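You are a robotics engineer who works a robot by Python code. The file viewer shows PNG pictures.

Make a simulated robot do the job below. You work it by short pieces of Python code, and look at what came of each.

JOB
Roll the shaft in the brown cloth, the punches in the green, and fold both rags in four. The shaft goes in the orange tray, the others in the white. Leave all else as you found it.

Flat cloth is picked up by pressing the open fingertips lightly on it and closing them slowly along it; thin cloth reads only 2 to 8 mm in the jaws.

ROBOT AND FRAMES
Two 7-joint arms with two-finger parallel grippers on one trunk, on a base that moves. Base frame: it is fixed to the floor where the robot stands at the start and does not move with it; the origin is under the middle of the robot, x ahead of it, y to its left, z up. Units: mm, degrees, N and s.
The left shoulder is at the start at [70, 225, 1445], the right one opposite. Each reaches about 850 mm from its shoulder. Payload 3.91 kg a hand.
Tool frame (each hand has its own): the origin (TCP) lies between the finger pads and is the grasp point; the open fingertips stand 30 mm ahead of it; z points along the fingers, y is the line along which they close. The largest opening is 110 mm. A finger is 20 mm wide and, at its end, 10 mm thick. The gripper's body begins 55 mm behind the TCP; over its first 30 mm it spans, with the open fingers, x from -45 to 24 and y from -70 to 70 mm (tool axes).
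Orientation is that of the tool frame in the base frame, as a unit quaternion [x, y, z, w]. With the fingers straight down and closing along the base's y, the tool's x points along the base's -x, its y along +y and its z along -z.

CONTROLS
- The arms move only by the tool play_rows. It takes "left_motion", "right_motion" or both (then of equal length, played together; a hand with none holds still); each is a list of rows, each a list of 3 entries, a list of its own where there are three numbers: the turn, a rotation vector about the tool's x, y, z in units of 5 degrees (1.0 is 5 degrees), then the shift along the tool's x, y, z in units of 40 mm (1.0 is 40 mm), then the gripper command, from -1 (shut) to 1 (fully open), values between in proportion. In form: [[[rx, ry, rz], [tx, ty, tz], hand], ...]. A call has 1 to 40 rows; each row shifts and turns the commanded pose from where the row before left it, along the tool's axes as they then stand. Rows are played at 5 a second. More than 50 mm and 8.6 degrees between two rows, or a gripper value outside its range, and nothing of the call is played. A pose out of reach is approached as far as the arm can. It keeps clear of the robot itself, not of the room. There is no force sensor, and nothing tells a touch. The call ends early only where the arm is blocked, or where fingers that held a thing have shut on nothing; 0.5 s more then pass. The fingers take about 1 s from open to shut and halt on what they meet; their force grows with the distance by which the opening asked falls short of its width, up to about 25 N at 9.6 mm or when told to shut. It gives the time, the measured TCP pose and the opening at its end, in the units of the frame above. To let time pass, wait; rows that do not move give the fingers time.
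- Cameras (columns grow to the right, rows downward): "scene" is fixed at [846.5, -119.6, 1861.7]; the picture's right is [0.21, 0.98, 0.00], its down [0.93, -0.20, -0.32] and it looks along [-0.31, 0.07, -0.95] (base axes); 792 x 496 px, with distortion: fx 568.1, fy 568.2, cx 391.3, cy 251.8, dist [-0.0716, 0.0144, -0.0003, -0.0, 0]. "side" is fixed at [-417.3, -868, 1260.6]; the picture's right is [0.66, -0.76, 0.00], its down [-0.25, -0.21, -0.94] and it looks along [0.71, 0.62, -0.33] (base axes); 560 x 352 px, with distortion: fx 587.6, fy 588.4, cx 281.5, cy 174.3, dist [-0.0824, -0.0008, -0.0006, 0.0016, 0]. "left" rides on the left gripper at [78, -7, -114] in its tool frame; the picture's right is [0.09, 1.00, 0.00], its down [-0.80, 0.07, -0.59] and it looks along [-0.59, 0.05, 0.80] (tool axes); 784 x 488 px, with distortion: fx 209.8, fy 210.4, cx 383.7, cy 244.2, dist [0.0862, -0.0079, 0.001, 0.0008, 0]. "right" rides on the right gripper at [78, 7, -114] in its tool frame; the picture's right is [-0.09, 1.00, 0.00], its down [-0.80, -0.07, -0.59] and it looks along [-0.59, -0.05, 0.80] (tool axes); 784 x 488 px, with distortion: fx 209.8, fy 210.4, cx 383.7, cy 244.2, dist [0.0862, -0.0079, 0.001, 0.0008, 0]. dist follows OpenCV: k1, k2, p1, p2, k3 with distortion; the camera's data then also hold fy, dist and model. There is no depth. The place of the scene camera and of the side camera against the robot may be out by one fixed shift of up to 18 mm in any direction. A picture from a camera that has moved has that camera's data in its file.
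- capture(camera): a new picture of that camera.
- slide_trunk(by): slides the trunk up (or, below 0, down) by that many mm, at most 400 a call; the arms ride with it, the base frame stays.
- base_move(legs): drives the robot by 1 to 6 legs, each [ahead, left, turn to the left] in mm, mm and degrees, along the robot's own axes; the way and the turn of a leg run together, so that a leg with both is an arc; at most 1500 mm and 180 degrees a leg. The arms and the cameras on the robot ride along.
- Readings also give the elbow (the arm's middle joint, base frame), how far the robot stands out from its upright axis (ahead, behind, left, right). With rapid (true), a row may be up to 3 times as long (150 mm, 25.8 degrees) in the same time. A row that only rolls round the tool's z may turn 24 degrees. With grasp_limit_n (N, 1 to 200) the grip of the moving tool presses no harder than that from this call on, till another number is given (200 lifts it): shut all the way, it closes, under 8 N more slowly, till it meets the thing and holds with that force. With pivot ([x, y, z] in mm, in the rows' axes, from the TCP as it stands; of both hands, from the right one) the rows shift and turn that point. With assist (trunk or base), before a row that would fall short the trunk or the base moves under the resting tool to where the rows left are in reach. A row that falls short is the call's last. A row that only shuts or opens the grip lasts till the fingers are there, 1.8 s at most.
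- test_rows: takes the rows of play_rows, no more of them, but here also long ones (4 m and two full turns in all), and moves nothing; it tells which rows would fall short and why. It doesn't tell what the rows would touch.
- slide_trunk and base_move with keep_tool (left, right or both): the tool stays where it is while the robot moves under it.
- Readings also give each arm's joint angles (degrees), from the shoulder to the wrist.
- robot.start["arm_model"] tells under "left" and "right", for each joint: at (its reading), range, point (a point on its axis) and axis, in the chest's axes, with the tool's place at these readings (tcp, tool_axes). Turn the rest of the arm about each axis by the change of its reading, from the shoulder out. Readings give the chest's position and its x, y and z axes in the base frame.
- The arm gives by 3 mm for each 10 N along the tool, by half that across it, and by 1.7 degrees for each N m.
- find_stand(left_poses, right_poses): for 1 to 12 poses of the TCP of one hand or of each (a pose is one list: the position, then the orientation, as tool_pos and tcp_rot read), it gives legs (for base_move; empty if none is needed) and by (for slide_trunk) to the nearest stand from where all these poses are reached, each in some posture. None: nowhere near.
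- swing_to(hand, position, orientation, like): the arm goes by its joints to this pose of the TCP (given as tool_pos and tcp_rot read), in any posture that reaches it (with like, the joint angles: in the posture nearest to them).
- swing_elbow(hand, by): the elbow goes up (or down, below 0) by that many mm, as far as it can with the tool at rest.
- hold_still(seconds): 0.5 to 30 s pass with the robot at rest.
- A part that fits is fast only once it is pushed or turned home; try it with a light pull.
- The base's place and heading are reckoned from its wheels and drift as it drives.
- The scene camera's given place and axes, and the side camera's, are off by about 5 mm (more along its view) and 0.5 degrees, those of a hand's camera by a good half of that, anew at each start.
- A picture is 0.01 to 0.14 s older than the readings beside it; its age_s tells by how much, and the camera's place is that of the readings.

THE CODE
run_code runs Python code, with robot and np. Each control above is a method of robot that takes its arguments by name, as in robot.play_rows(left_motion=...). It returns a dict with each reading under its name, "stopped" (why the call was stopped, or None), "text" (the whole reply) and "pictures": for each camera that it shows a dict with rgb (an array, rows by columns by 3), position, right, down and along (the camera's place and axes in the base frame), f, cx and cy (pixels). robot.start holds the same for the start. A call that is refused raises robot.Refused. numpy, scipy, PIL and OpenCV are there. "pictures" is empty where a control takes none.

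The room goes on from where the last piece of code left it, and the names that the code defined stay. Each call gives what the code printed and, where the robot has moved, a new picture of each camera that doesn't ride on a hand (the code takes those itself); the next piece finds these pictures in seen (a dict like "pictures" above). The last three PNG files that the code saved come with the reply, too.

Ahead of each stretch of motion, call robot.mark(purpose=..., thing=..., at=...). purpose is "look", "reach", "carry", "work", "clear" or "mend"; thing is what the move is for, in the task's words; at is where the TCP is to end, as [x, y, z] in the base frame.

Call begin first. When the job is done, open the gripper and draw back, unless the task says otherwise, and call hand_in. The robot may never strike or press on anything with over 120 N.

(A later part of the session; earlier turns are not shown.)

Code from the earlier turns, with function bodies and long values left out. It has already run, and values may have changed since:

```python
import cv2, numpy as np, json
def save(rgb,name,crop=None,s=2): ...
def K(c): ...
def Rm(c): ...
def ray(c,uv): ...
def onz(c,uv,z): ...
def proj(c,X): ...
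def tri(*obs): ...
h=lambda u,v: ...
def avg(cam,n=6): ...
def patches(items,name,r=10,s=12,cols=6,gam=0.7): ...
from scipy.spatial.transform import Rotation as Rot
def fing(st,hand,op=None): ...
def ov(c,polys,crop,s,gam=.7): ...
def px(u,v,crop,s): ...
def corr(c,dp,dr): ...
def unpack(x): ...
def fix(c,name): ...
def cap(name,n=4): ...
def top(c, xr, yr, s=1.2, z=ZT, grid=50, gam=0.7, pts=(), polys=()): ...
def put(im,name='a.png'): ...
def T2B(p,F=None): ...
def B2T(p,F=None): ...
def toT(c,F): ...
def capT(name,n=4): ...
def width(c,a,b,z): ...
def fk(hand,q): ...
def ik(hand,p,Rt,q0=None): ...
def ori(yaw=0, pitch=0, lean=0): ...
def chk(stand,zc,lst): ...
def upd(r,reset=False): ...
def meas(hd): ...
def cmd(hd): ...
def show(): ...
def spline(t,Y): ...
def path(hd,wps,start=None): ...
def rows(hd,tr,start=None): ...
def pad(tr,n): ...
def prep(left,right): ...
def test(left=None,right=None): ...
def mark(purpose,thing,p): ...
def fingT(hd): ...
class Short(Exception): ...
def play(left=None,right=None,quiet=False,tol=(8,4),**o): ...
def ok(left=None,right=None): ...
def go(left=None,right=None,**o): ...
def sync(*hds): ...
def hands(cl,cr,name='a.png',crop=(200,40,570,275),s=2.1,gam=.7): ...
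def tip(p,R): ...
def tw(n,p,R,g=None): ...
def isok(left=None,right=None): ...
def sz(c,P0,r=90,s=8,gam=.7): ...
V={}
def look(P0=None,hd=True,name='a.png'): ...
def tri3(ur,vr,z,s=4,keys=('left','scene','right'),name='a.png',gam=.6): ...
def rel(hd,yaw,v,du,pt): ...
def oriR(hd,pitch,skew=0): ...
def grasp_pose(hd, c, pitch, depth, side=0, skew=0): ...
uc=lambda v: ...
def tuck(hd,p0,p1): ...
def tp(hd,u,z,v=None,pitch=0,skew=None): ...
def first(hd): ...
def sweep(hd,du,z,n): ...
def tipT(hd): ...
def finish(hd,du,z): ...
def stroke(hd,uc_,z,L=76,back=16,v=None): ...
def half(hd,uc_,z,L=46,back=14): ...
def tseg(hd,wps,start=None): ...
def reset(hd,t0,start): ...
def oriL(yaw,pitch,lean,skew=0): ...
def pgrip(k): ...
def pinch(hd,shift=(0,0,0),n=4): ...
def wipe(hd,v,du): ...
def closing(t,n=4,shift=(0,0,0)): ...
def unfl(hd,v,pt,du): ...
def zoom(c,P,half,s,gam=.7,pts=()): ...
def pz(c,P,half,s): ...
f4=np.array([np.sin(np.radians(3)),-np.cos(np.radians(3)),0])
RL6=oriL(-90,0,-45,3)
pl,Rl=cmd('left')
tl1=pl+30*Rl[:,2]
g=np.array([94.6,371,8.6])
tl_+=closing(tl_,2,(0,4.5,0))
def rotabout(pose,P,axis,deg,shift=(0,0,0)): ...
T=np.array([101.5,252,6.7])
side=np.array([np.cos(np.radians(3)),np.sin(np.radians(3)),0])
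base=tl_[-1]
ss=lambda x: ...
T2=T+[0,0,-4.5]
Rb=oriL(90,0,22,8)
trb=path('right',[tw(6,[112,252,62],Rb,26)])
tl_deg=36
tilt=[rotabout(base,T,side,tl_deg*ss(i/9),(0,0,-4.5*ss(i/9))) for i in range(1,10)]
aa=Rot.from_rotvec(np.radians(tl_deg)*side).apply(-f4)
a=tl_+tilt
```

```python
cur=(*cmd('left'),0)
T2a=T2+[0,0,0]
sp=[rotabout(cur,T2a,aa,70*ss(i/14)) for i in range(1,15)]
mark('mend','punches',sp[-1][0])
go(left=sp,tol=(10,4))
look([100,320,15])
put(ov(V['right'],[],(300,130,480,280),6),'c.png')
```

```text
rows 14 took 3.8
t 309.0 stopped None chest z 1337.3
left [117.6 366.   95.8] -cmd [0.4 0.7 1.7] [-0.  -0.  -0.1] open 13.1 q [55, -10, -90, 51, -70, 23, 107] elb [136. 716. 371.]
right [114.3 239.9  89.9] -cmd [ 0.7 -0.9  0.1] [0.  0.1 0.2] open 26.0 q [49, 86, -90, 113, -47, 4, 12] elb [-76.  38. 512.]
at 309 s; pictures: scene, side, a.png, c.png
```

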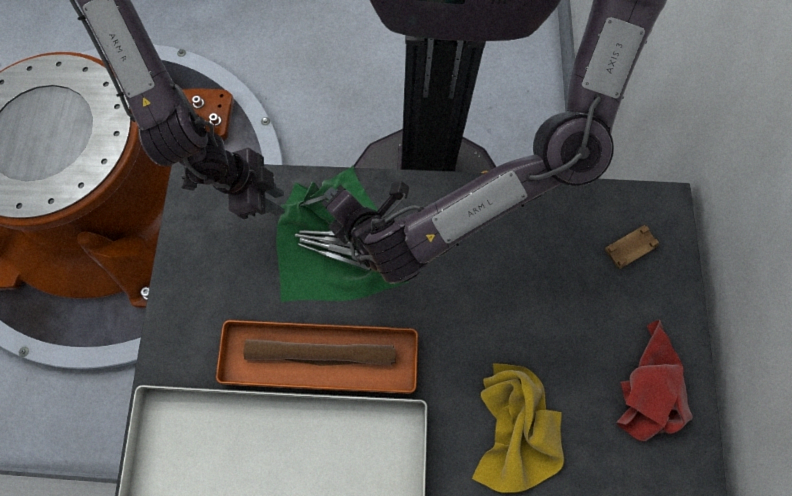

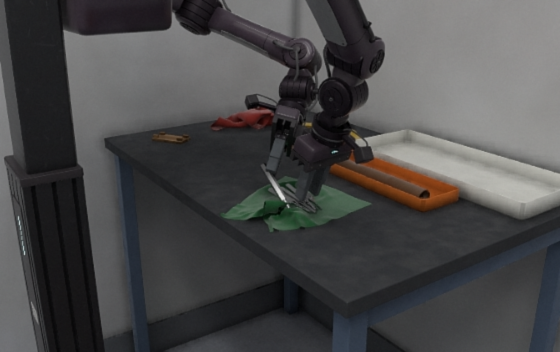

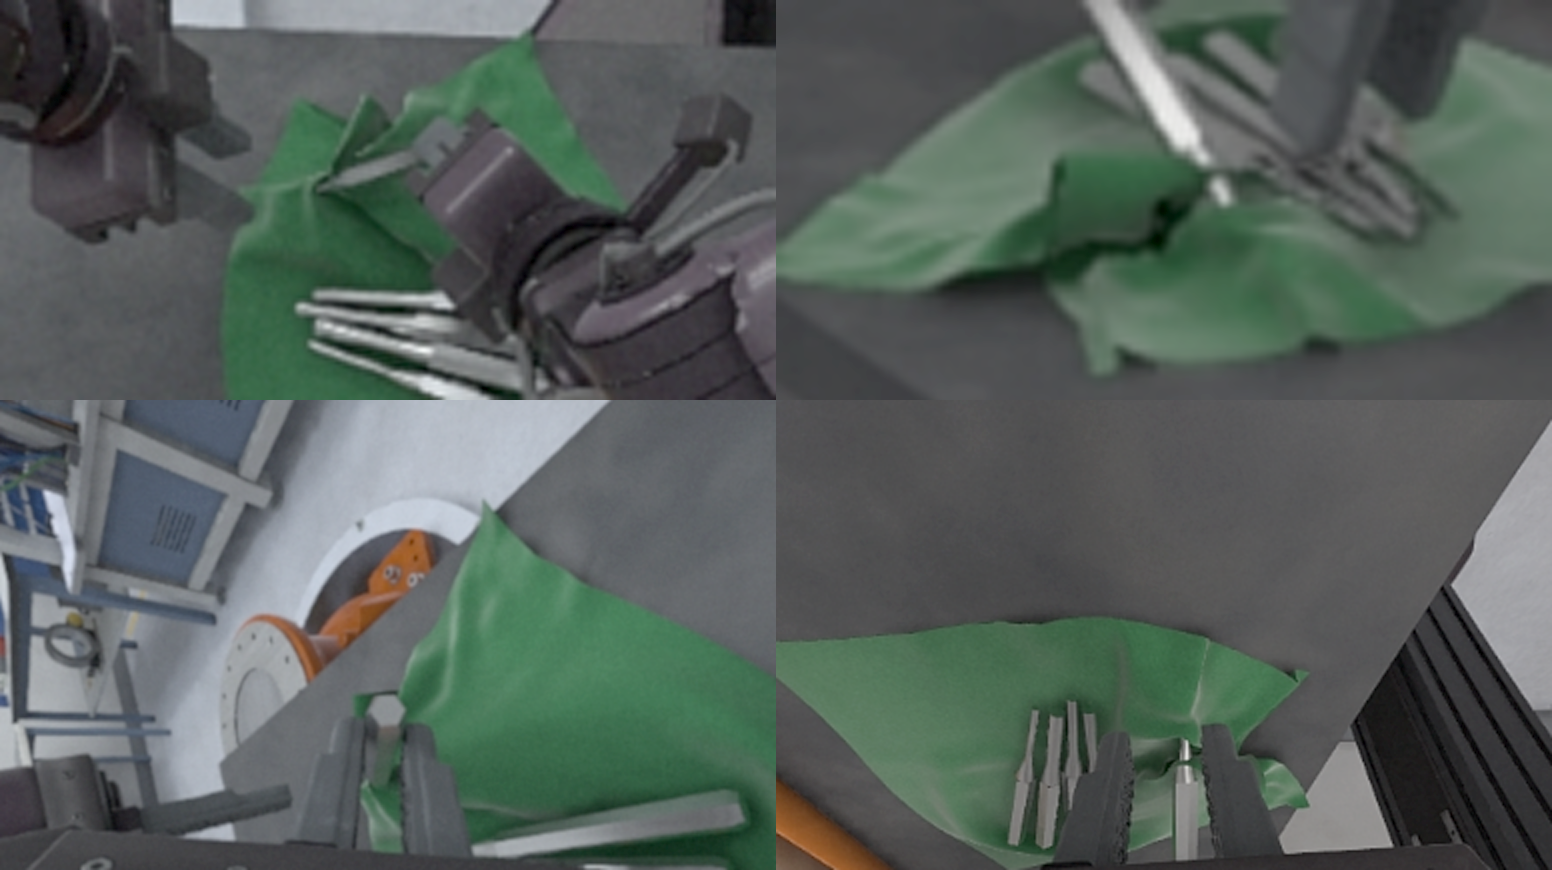

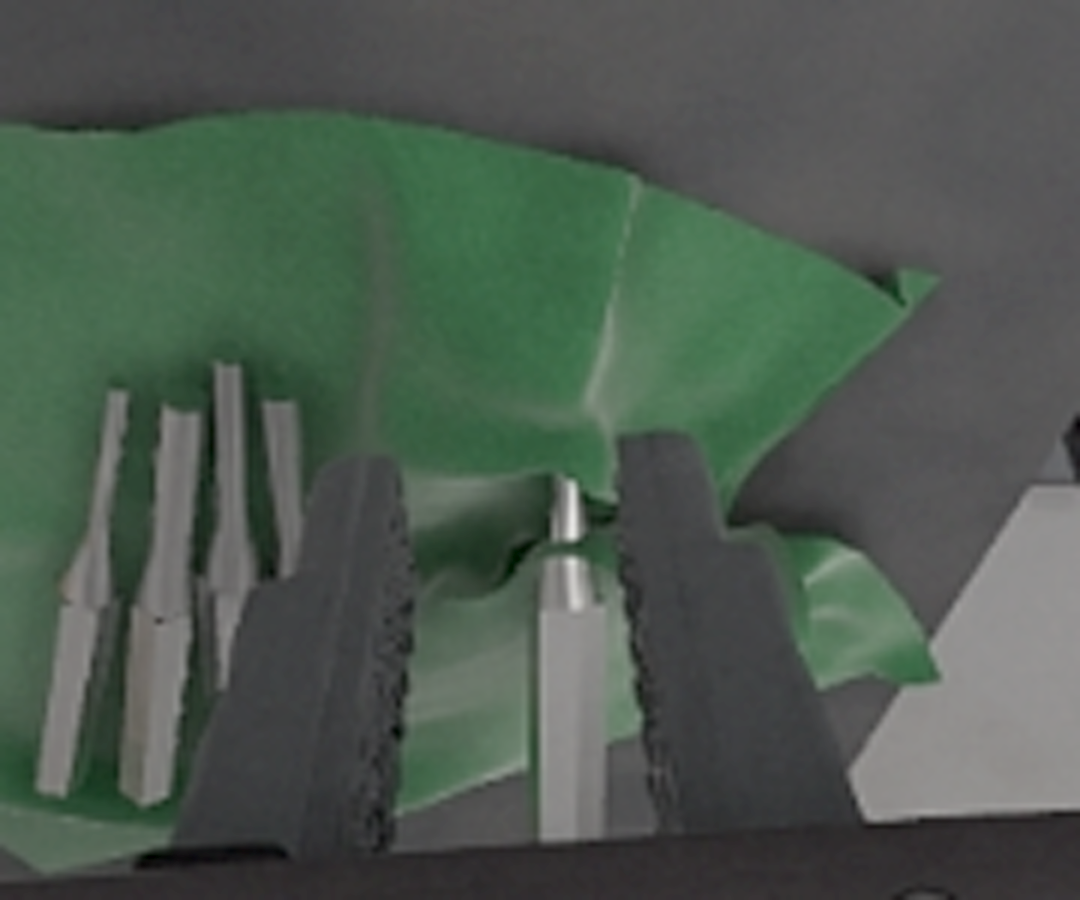

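```python
cur=(*cmd('left'),0)
def tiltspin(cur,T,aa,side,dt,dsp,n):
    out=[]
    for i in range(1,n+1):
        k=ss(i/n)
        p=rotabout(cur,T,aa,dsp*k)
        out.append(rotabout(p,T,side,dt*k))
    return out
for dt,dsp in ((45,40),(45,60),(45,20),(35,40),(35,60),(52,60),(52,80)):
    t=tiltspin(cur,T2a,aa,side,dt,dsp,16)
    t+=[(t[-1][0]+[0,0,10*i],t[-1][1],0) for i in (1,2,3)]
    print(dt,dsp,isok(t,None),t[-1][0].round(),t[-1][1][:,2].round(2))
```

```text
45 40 False [122. 283. 174.] [-0.65 -0.38 -0.66]
45 60 False [118. 290. 173.] [-0.51 -0.59 -0.63]
45 20 False [123. 275. 175.] [-0.7  -0.15 -0.7 ]
35 40 True [120. 307. 167.] [-0.64 -0.49 -0.59]
35 60 True [116. 314. 164.] [-0.51 -0.69 -0.52]
52 60 False [118. 272. 177.] [-0.52 -0.51 -0.69]
52 80 False [112. 277. 176.] [-0.32 -0.65 -0.69]
at 309 s; pictures: scene, side
```

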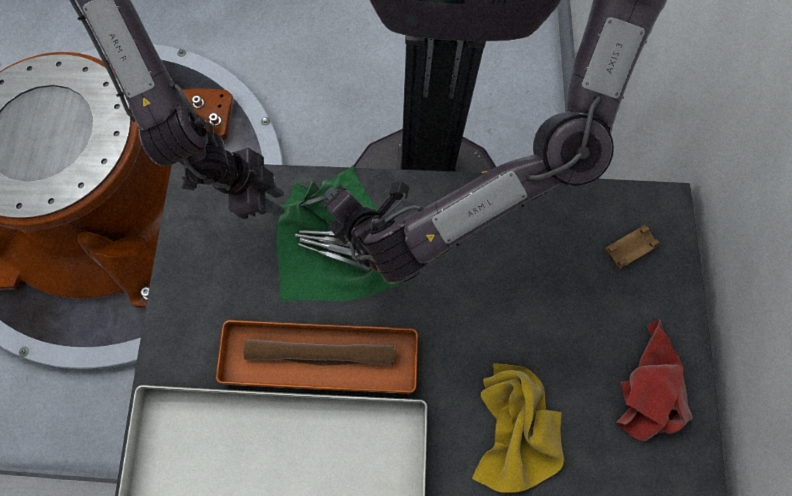

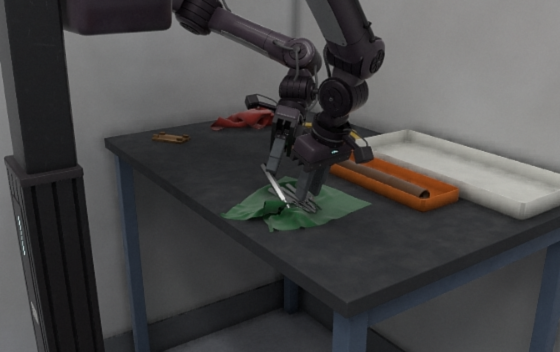

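```python
def tiltspin2(cur,T,aa,side,dt,dsp,sh,n):
    out=[]
    for i in range(1,n+1):
        k=ss(i/n)
        p=rotabout(cur,T,aa,dsp*k)
        out.append(rotabout(p,T,side,dt*k,np.array(sh)*k))
    return out
ch=None
for dt,dsp in ((45,30),(45,45),(42,45),(38,45)):
    t=tiltspin2(cur,T2a,aa,side,dt,dsp,(0,42,1.0),14)
    t2=t+[(t[-1][0]+[0,0,10*i],t[-1][1],0) for i in (1,2,3)]
    o_=isok(t2,None);print(dt,dsp,o_,t[-1][0].round(),t[-1][1][:,2].round(2))
    if o_: ch=(dt,dsp);break
mark('mend','punches',t[-1][0])
go(left=t,tol=(10,4))
T3=T2a+[0,42,1.0];aa3=Rot.from_rotvec(np.radians(ch[0])*side).apply(aa)
look([100,300,15])
put(ov(V['right'],[],(300,130,480,280),6),'c.png')
```

```text
45 30 False [123. 321. 146.] [-0.68 -0.27 -0.68]
45 45 True [121. 327. 145.] [-0.62 -0.44 -0.65]
rows 14 took 3.2
t 312.2 stopped None chest z 1337.0
left [121.5 328.  147.4] -cmd [0.5 1.  2.5] [-0.2  0.1 -0.2] open 13.1 q [58, -15, -84, 50, -75, 17, 174] elb [139. 688. 390.]
right [114.3 239.9  89.8] -cmd [ 0.7 -0.9 -0. ] [0.  0.1 0.2] open 26.0 q [49, 86, -90, 113, -47, 4, 12] elb [-76.  38. 511.]
at 312 s; pictures: scene, side, a.png, c.png
```

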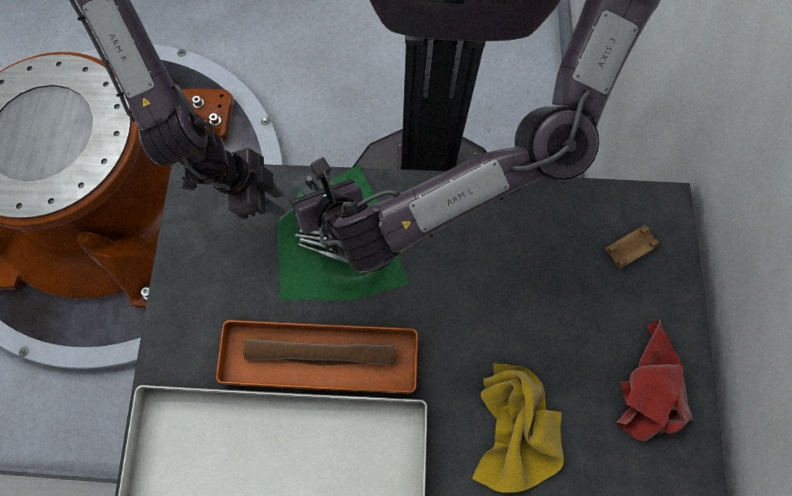

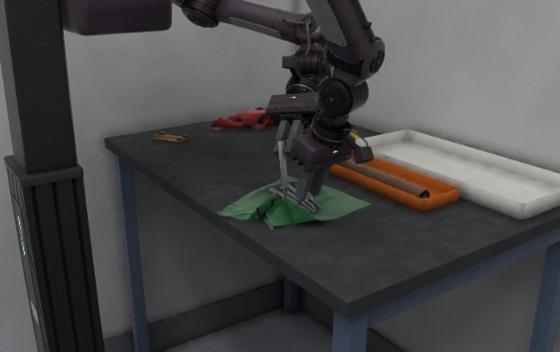

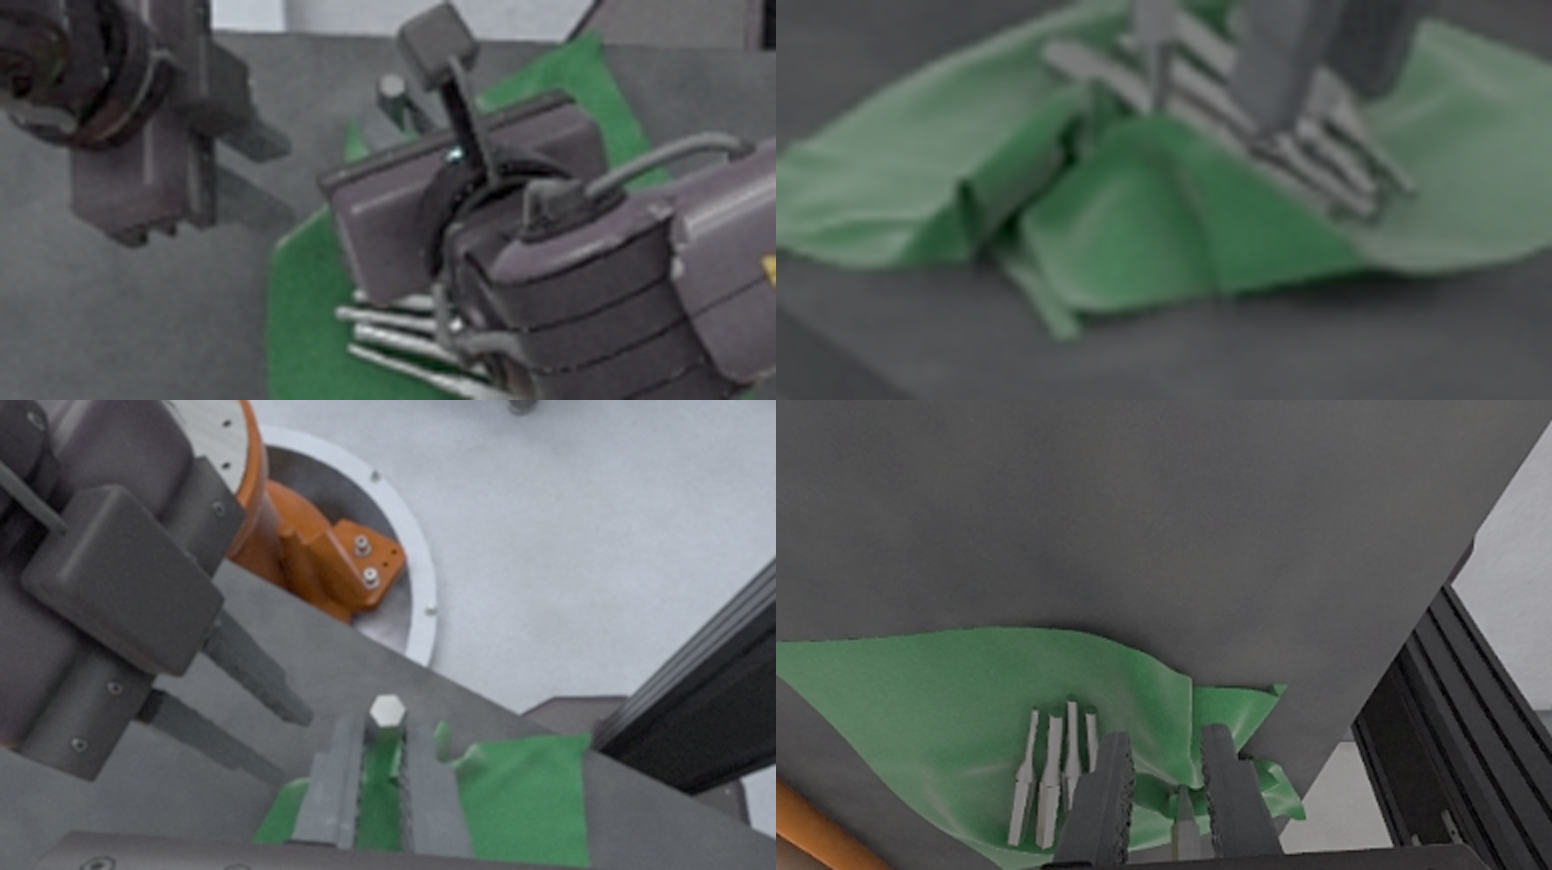

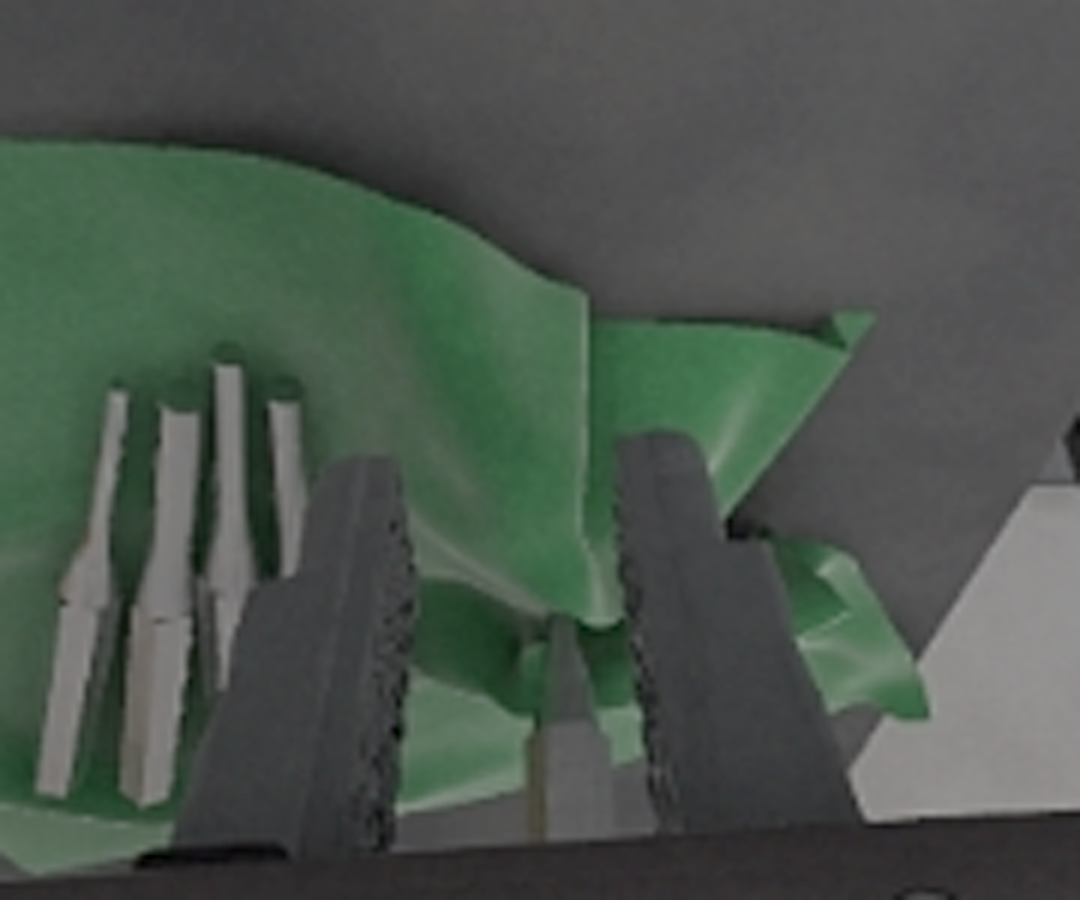

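```python
cur=(*cmd('left'),0)
trb=path('right',[tw(7,[112,165,62],Rb,26)])
for sh,dsp in (((-15,-75,0),0),((-15,-75,0),-15),((0,-75,0),-15),((-15,-75,0),-30),((0,-75,0),-30),((10,-70,0),-30),((-40,-55,0),-20)):
    t=[rotabout(cur,T3,aa3,dsp*ss(i/14),np.array(sh)*ss(i/14)) for i in range(1,15)]
    t=[cur]*2+t
    print(sh,dsp,isok(t,pad(trb,len(t))))
print(robot.start['arm_model']['left'].keys() if hasattr(robot.start['arm_model']['left'],'keys') else '')
```

```text
(-15, -75, 0) 0 False
(-15, -75, 0) -15 False
(0, -75, 0) -15 False
(-15, -75, 0) -30 False
(0, -75, 0) -30 False
(10, -70, 0) -30 False
(-40, -55, 0) -20 False
dict_keys(['at', 'range', 'point', 'axis', 'slides', 'tcp', 'tool_axes'])
at 312 s; pictures: scene, side
```

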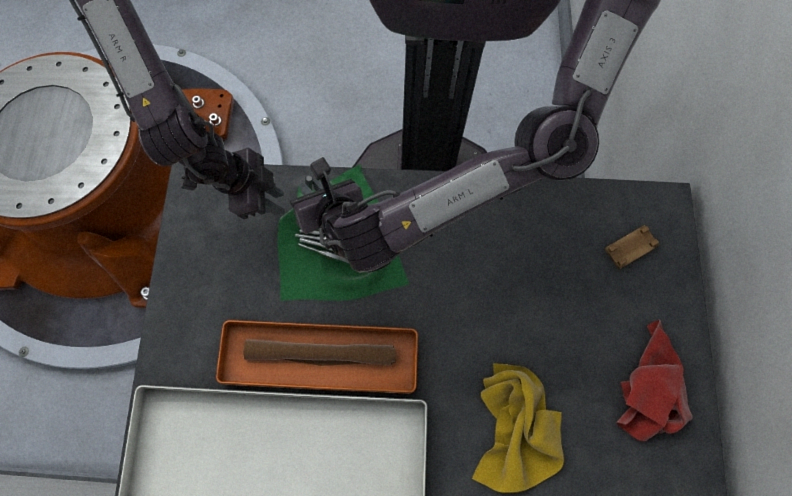

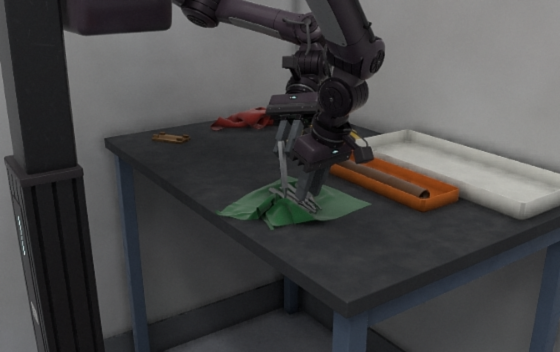

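```python
print(np.round(robot.start['arm_model']['left']['range']))
def sweep(sh,dsp,dt,n=14):
    out=[]
    for i in range(1,n+1):
        k=ss(i/n)
        p=rotabout(cur,T3,aa3,dsp*k)
        out.append(rotabout(p,T3+aa3*45,side,dt*k,np.array(sh)*k))
    return out
t=[cur]*2+sweep((-15,-75,0),0,0); print(test(t,pad(trb,len(t))))
for sh,dsp,dt in (((-15,-70,0),25,0),((-15,-70,0),45,0),((-15,-70,0),0,-20),((-15,-70,0),20,-20),((-15,-70,0),20,-30),((0,-65,0),20,-30),((-60,-30,0),20,-15),((-70,0,0),10,-10)):
    t=[cur]*2+sweep(sh,dsp,dt)
    print(sh,dsp,dt,isok(t,pad(trb,len(t))))
```

```text
[[ -66.  170.]
 [ -23.  147.]
 [-147.  147.]
 [   2.  144.]
 [ -84.   84.]
 [-115.  115.]
 [-172.  172.]]
left_motion 16 max step 8.1 mm 0.0 deg
right_motion 16 max step 17.6 mm 0.0 deg
left hand would fall short: row 6, 7, 8, 9, 10, 11, 12, 13, 14, 15 (row 6: the arm would meet the robot's body; short by 6.0 mm and 0.0 degrees; the last pose is in reach with the trunk moved by -150.0 mm; with assist the robot looks for a place from which the rows are in reach)
None
(-15, -70, 0) 25 0 False
(-15, -70, 0) 45 0 False
(-15, -70, 0) 0 -20 True
(-15, -70, 0) 20 -20 True
(-15, -70, 0) 20 -30 True
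(0, -65, 0) 20 -30 True
(-60, -30, 0) 20 -15 True
(-70, 0, 0) 10 -10 True
at 312 s; pictures: scene, side
```

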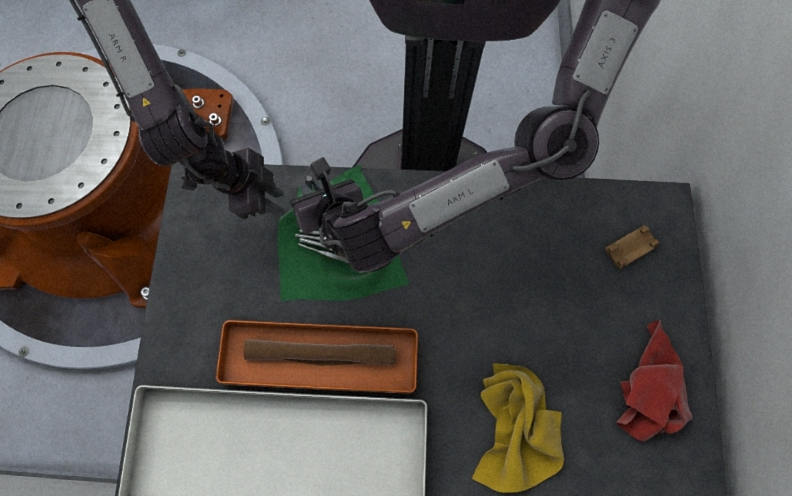

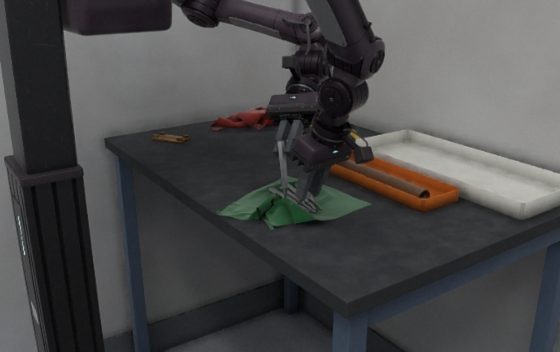

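```python
t=[cur]*2+sweep((-15,-70,0),0,-20)
tr_=pad(trb,len(t))
mark('mend','punches',t[-1][0])
go(left=t[:9],right=tr_[:9],tol=(10,4))
look([100,280,15])
put(ov(V['right'],[],(280,150,500,300),5),'c.png')
```

```text
rows 9 took 2.3
t 314.5 stopped None chest z 1337.0
left [113.4 310.  141.2] -cmd [0.8 1.6 2.1] [ 0.1  0.1 -0.1] open 13.1 q [53, -14, -81, 51, -70, 17, 166] elb [128. 696. 368.]
right [113.9 153.   90.1] -cmd [ 0.4 -0.9  0.3] [0.  0.1 0.2] open 26.0 q [49, 91, -89, 103, -50, 14, 1] elb [-93.  36. 527.]
at 315 s; pictures: scene, side, a.png, c.png
```

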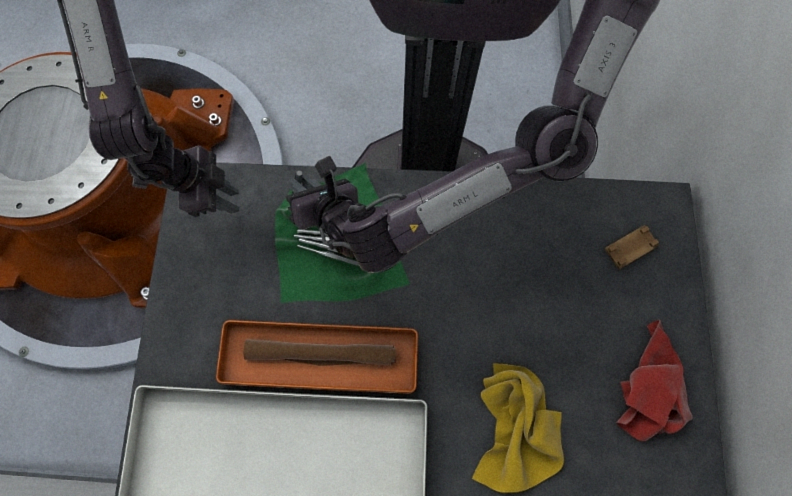

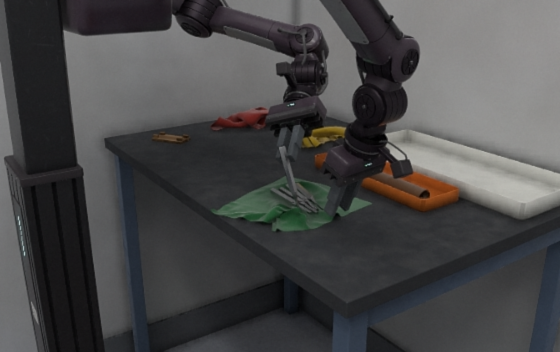

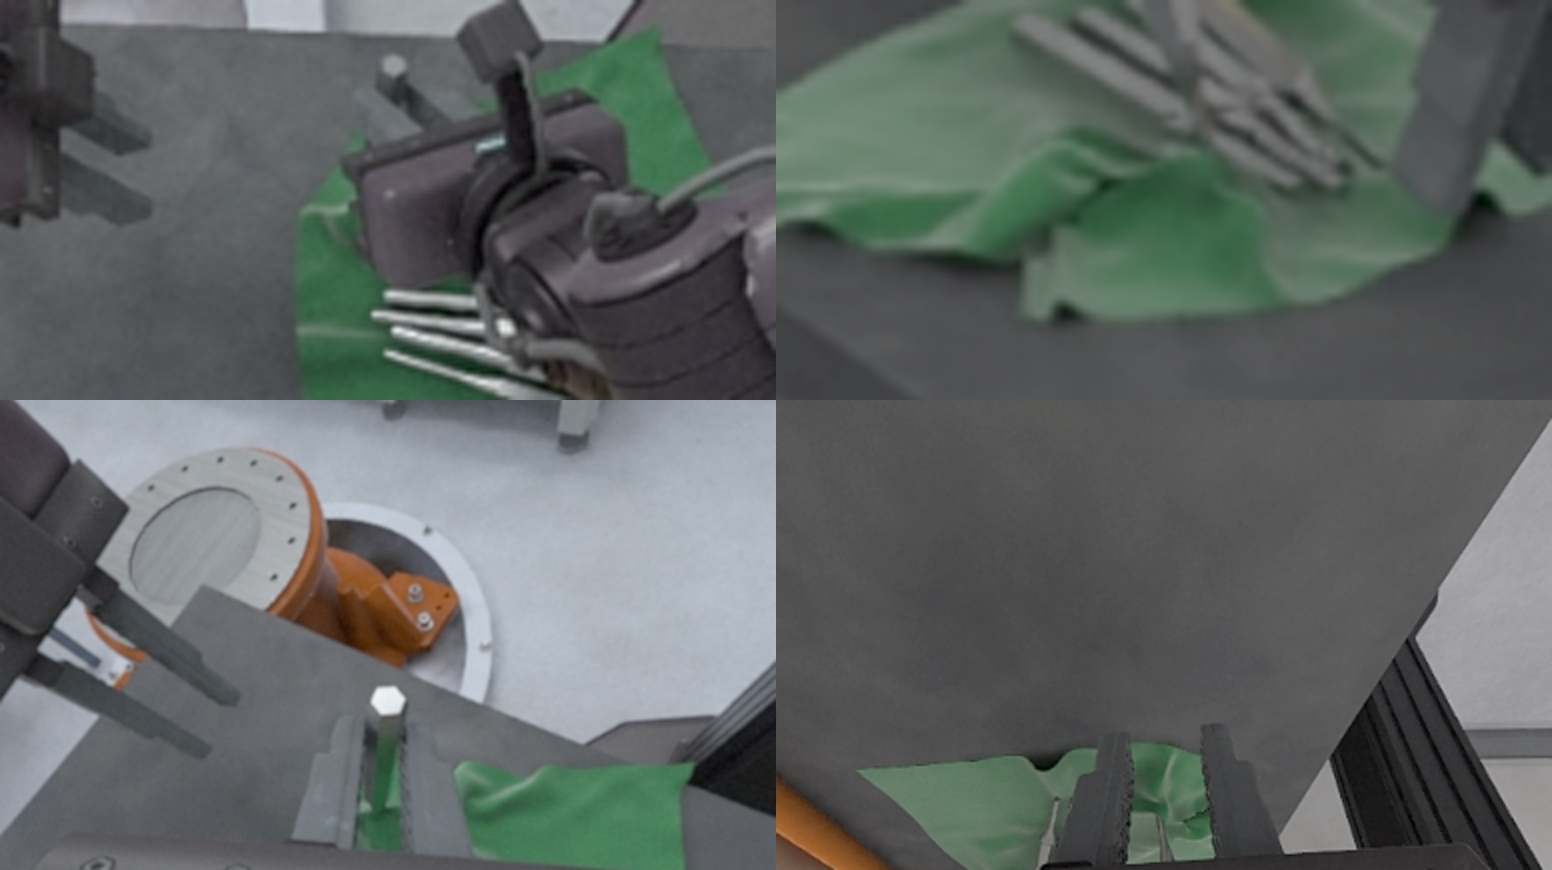

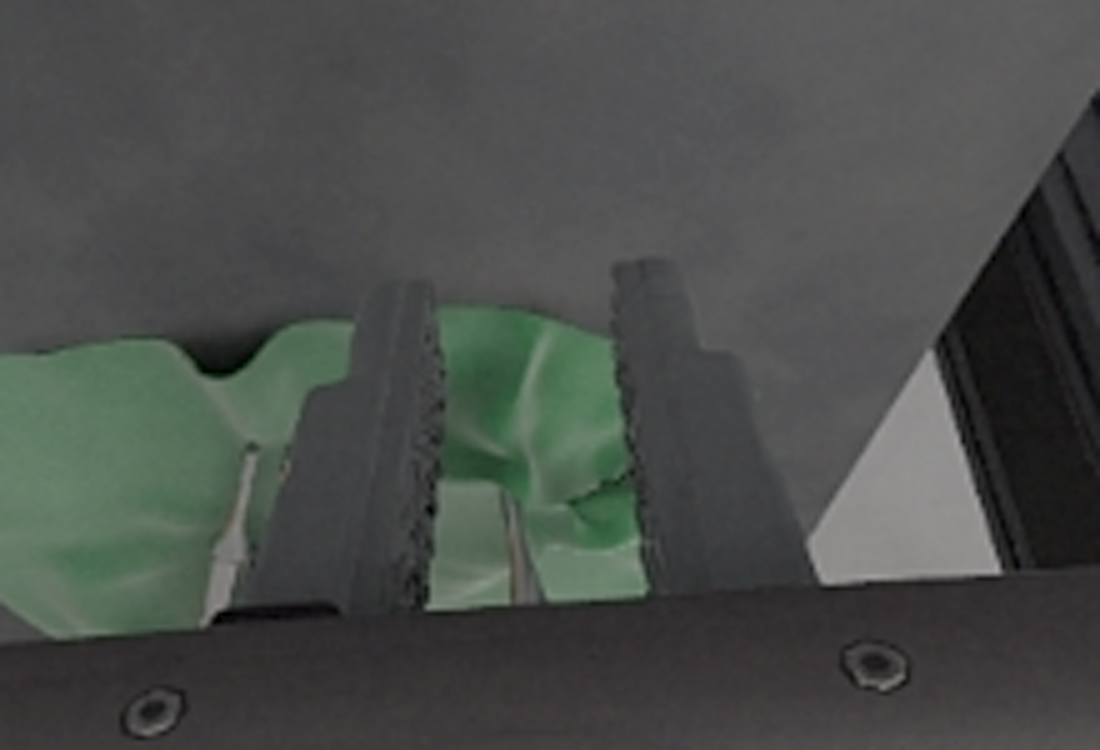

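```python
c2=(*cmd('left'),0)
endp=(cur[0]+[0,18,42],cur[1],0)
t=path('left',[(5,cur[0]+[0,6,8],cur[1],0),(6,endp[0],endp[1],0)])
tr_=path('right',[(4,None,None,None),tw(7,[108,250,50],oriL(90,0,30,5),22)])
print(isok(t,tr_))
mark('mend','punches',t[-1][0])
go(left=t,right=tr_,tol=(10,4))
look([100,300,25])
put(ov(V['right'],[],(280,130,500,280),5),'c.png')
```

```text
False
left hand would fall short: row 9, 11 (row 9: joint 5, 7 at its end (1 is at the shoulder); short by 9.0 mm and 0.0 degrees; another posture of the arm reaches the last pose; with assist the robot looks for a place from which the rows are in reach)
Traceback (most recent call last):
  File "code114", line 7, in <module>
    go(left=t,right=tr_,tol=(10,4))
    ~~^^^^^^^^^^^^^^^^^^^^^^^^^^^^^
  File "code16", line 7, in go
    ok(left,right);return play(left,right,**o)
    ~~^^^^^^^^^^^^
  File "code16", line 5, in ok
    if 'every row is in reach' not in t: print(t);raise Short()
                                                  ^^^^^^^^^^^^^
Short
at 315 s; pictures: scene, side
```

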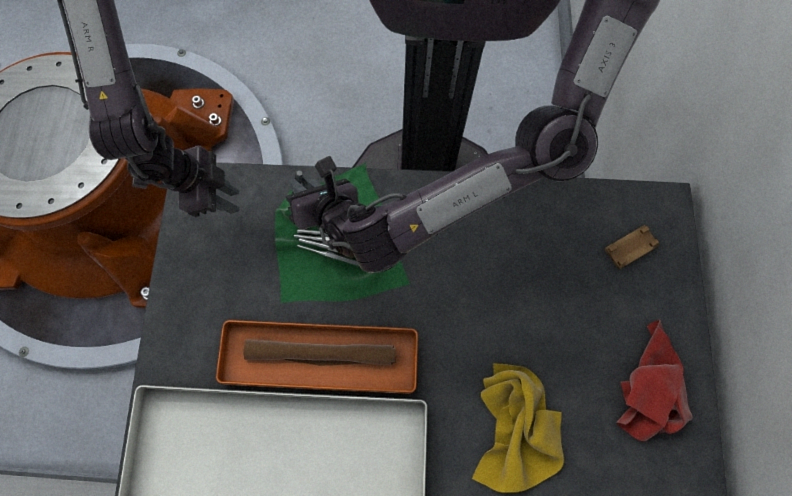

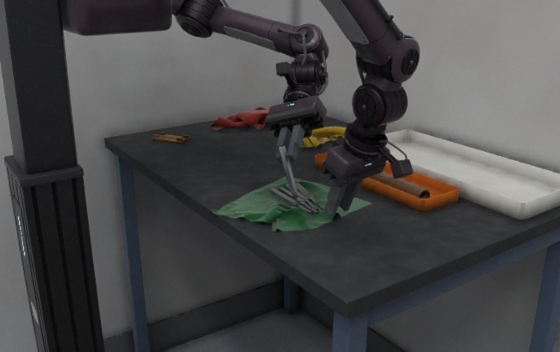

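```python
k=ss(7/14)
Tc=T3+np.array([-15,-70,0])*k
Q=Rot.from_rotvec(np.radians(-20*k)*side); aa4=Q.apply(aa3); Tc=T3+aa3*45-aa4*45+np.array([-15,-70,0])*k
print(Tc,aa4)
for dsp,sh in ((0,(8,48,40)),(-15,(8,48,40)),(-30,(8,48,40)),(15,(8,48,40))):
    t=[rotabout(c2,Tc,aa4,dsp*ss(i/10),np.array(sh)*np.array([ss(min(1,i/7)),ss(min(1,i/8)),ss(i/10)])) for i in range(1,11)]
    o_=isok(t,None);print(dsp,o_)
    if o_: break
mark('mend','punches',t[-1][0])
go(left=t,tol=(10,4))
T4=Tc+np.array(sh)
look([100,300,25])
put(zoom(V['side'],[100,300,25],(45,30),14,pts=[T4,T4+aa4*60]),'c.png')
```

```text
[ 94.3983298  251.39941461   5.09763942] [-0.01703892  0.32512197  0.94551858]
0 True
rows 10 took 2.9
t 317.4 stopped None chest z 1337.0
left [120.6 357.2 180.7] -cmd [0.1 0.8 1.6] [-0.1  0.2 -0.2] open 13.1 q [53, -2, -75, 68, -75, 14, 172] elb [138. 753. 361.]
right [114.  152.9  90. ] -cmd [ 0.4 -1.   0.2] [0.1 0.2 0.2] open 26.0 q [49, 91, -89, 103, -50, 14, 1] elb [-93.  36. 527.]
at 318 s; pictures: scene, side, a.png, c.png
```

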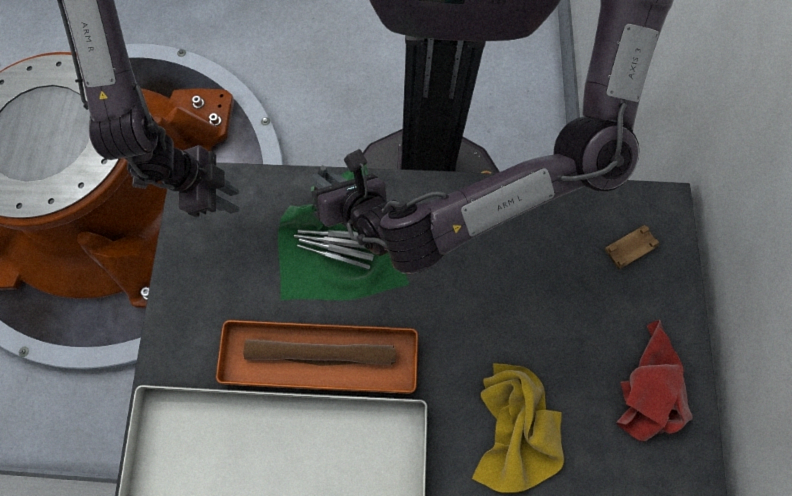

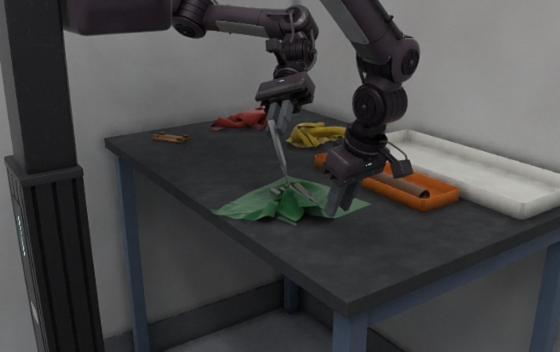

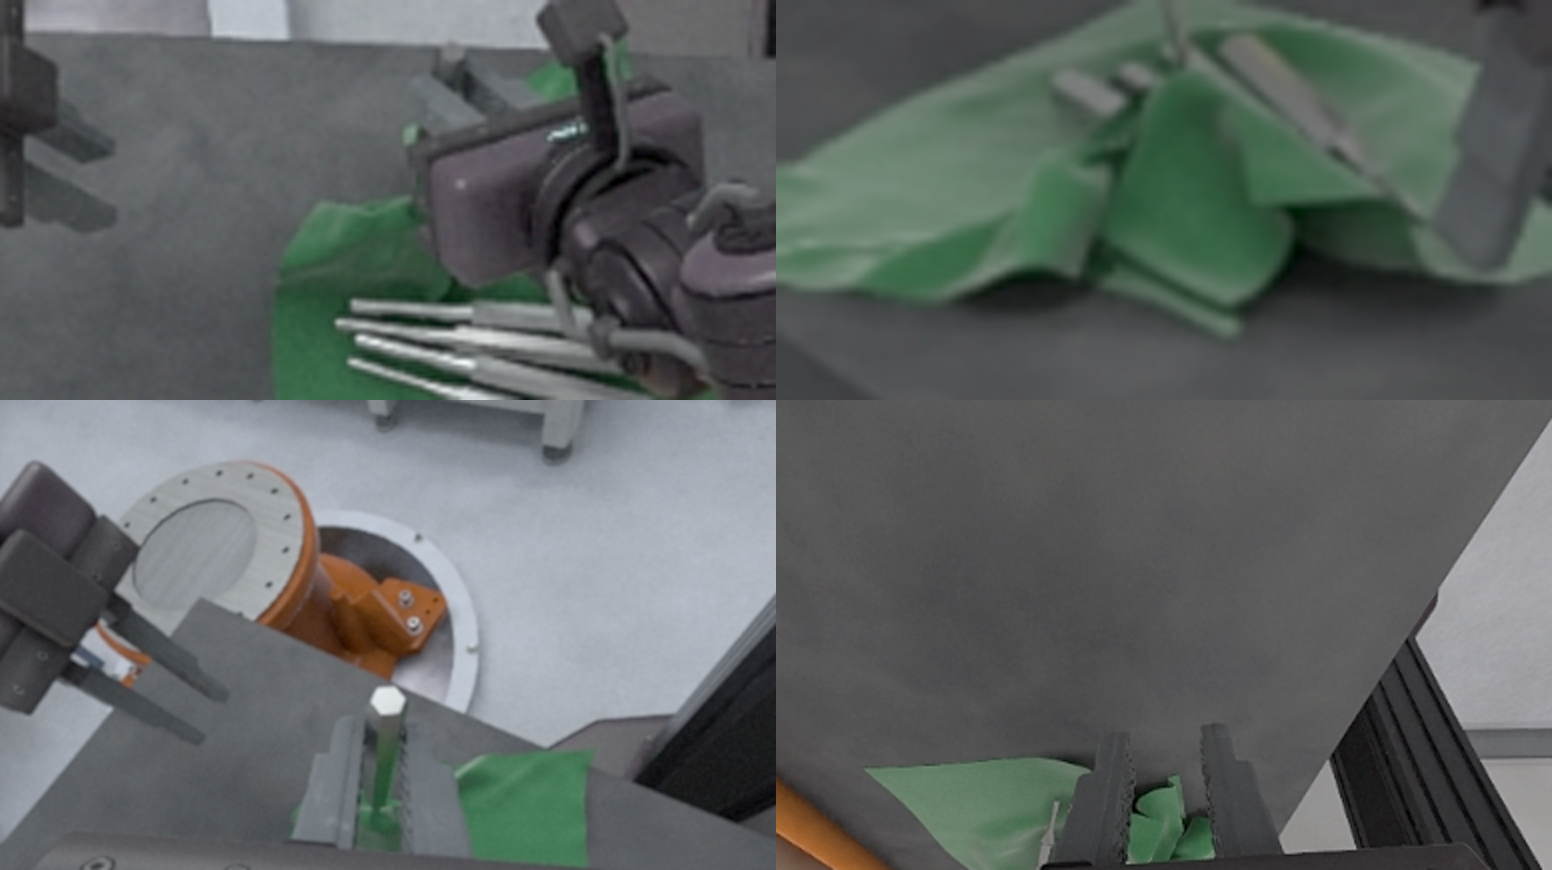

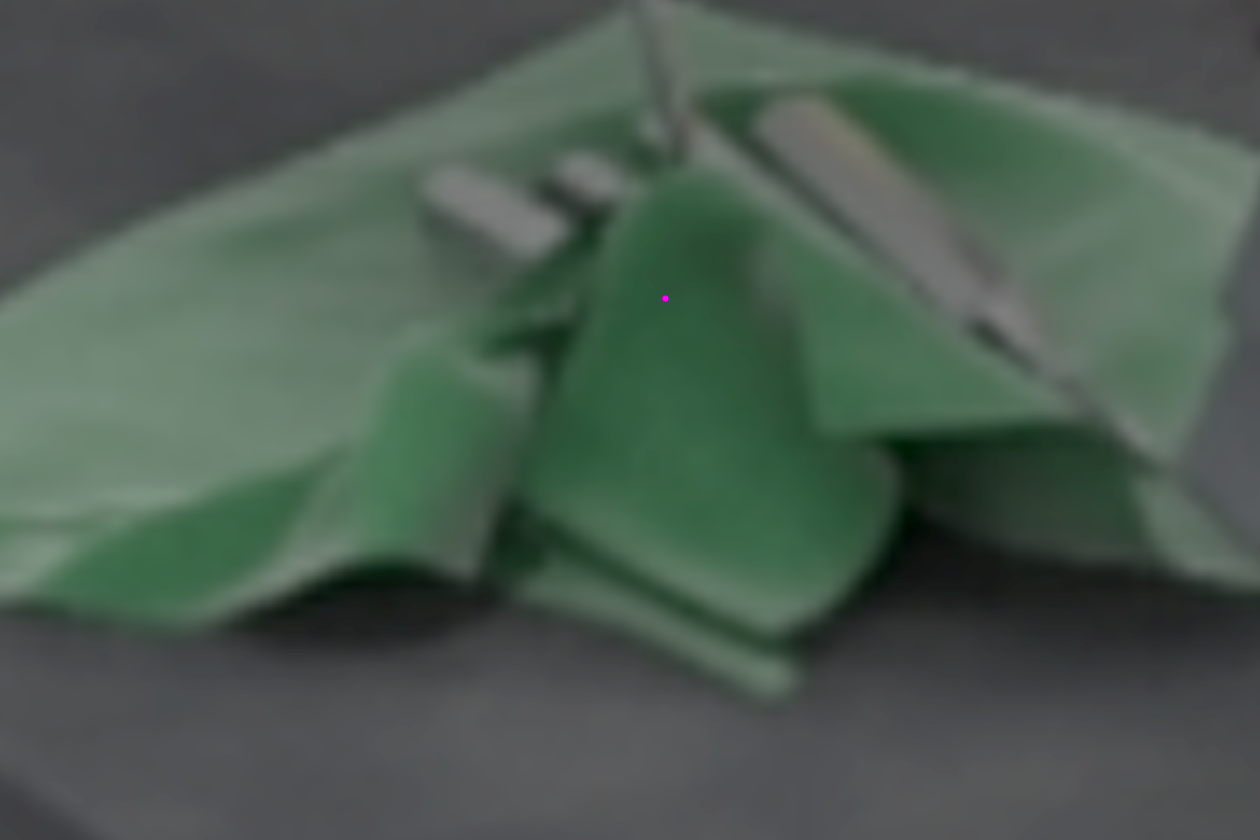

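```python
R5=oriL(90,0,52,0)
off=np.array([0.1,0.8,1.6])
Pp=T4+off+aa4*36
tgt=Pp+R5[:,2]*7
tr_=path('right',[tw(8,tgt-R5[:,2]*32,R5,18)])
tr2=tr_+path('right',[tw(4,tgt,R5,16)],start=tr_[-1])
print(isok(None,tr2))
mark('mend','green cloth',tip(tgt,R5))
go(right=tr_,tol=(10,4))
look([100,300,55])
put(zoom(V['right'],Pp,(50,45),11,pts=[T4+off,Pp,T4+off+aa4*60]),'c.png')
```

```text
True
rows 8 took 2.5
t 319.9 stopped None chest z 1337.0
left [120.9 357.3 180.6] -cmd [0.4 0.8 1.5] [-0.2  0.2 -0.2] open 13.1 q [53, -3, -75, 68, -75, 14, 172] elb [138. 753. 361.]
right [102.1 267.7 114.6] -cmd [ 0.2 -0.9  0. ] [0.3 0.1 0.4] open 17.0 q [42, 89, -92, 106, -30, 38, 13] elb [-89.  36. 518.]
at 320 s; pictures: scene, side, a.png, c.png
```

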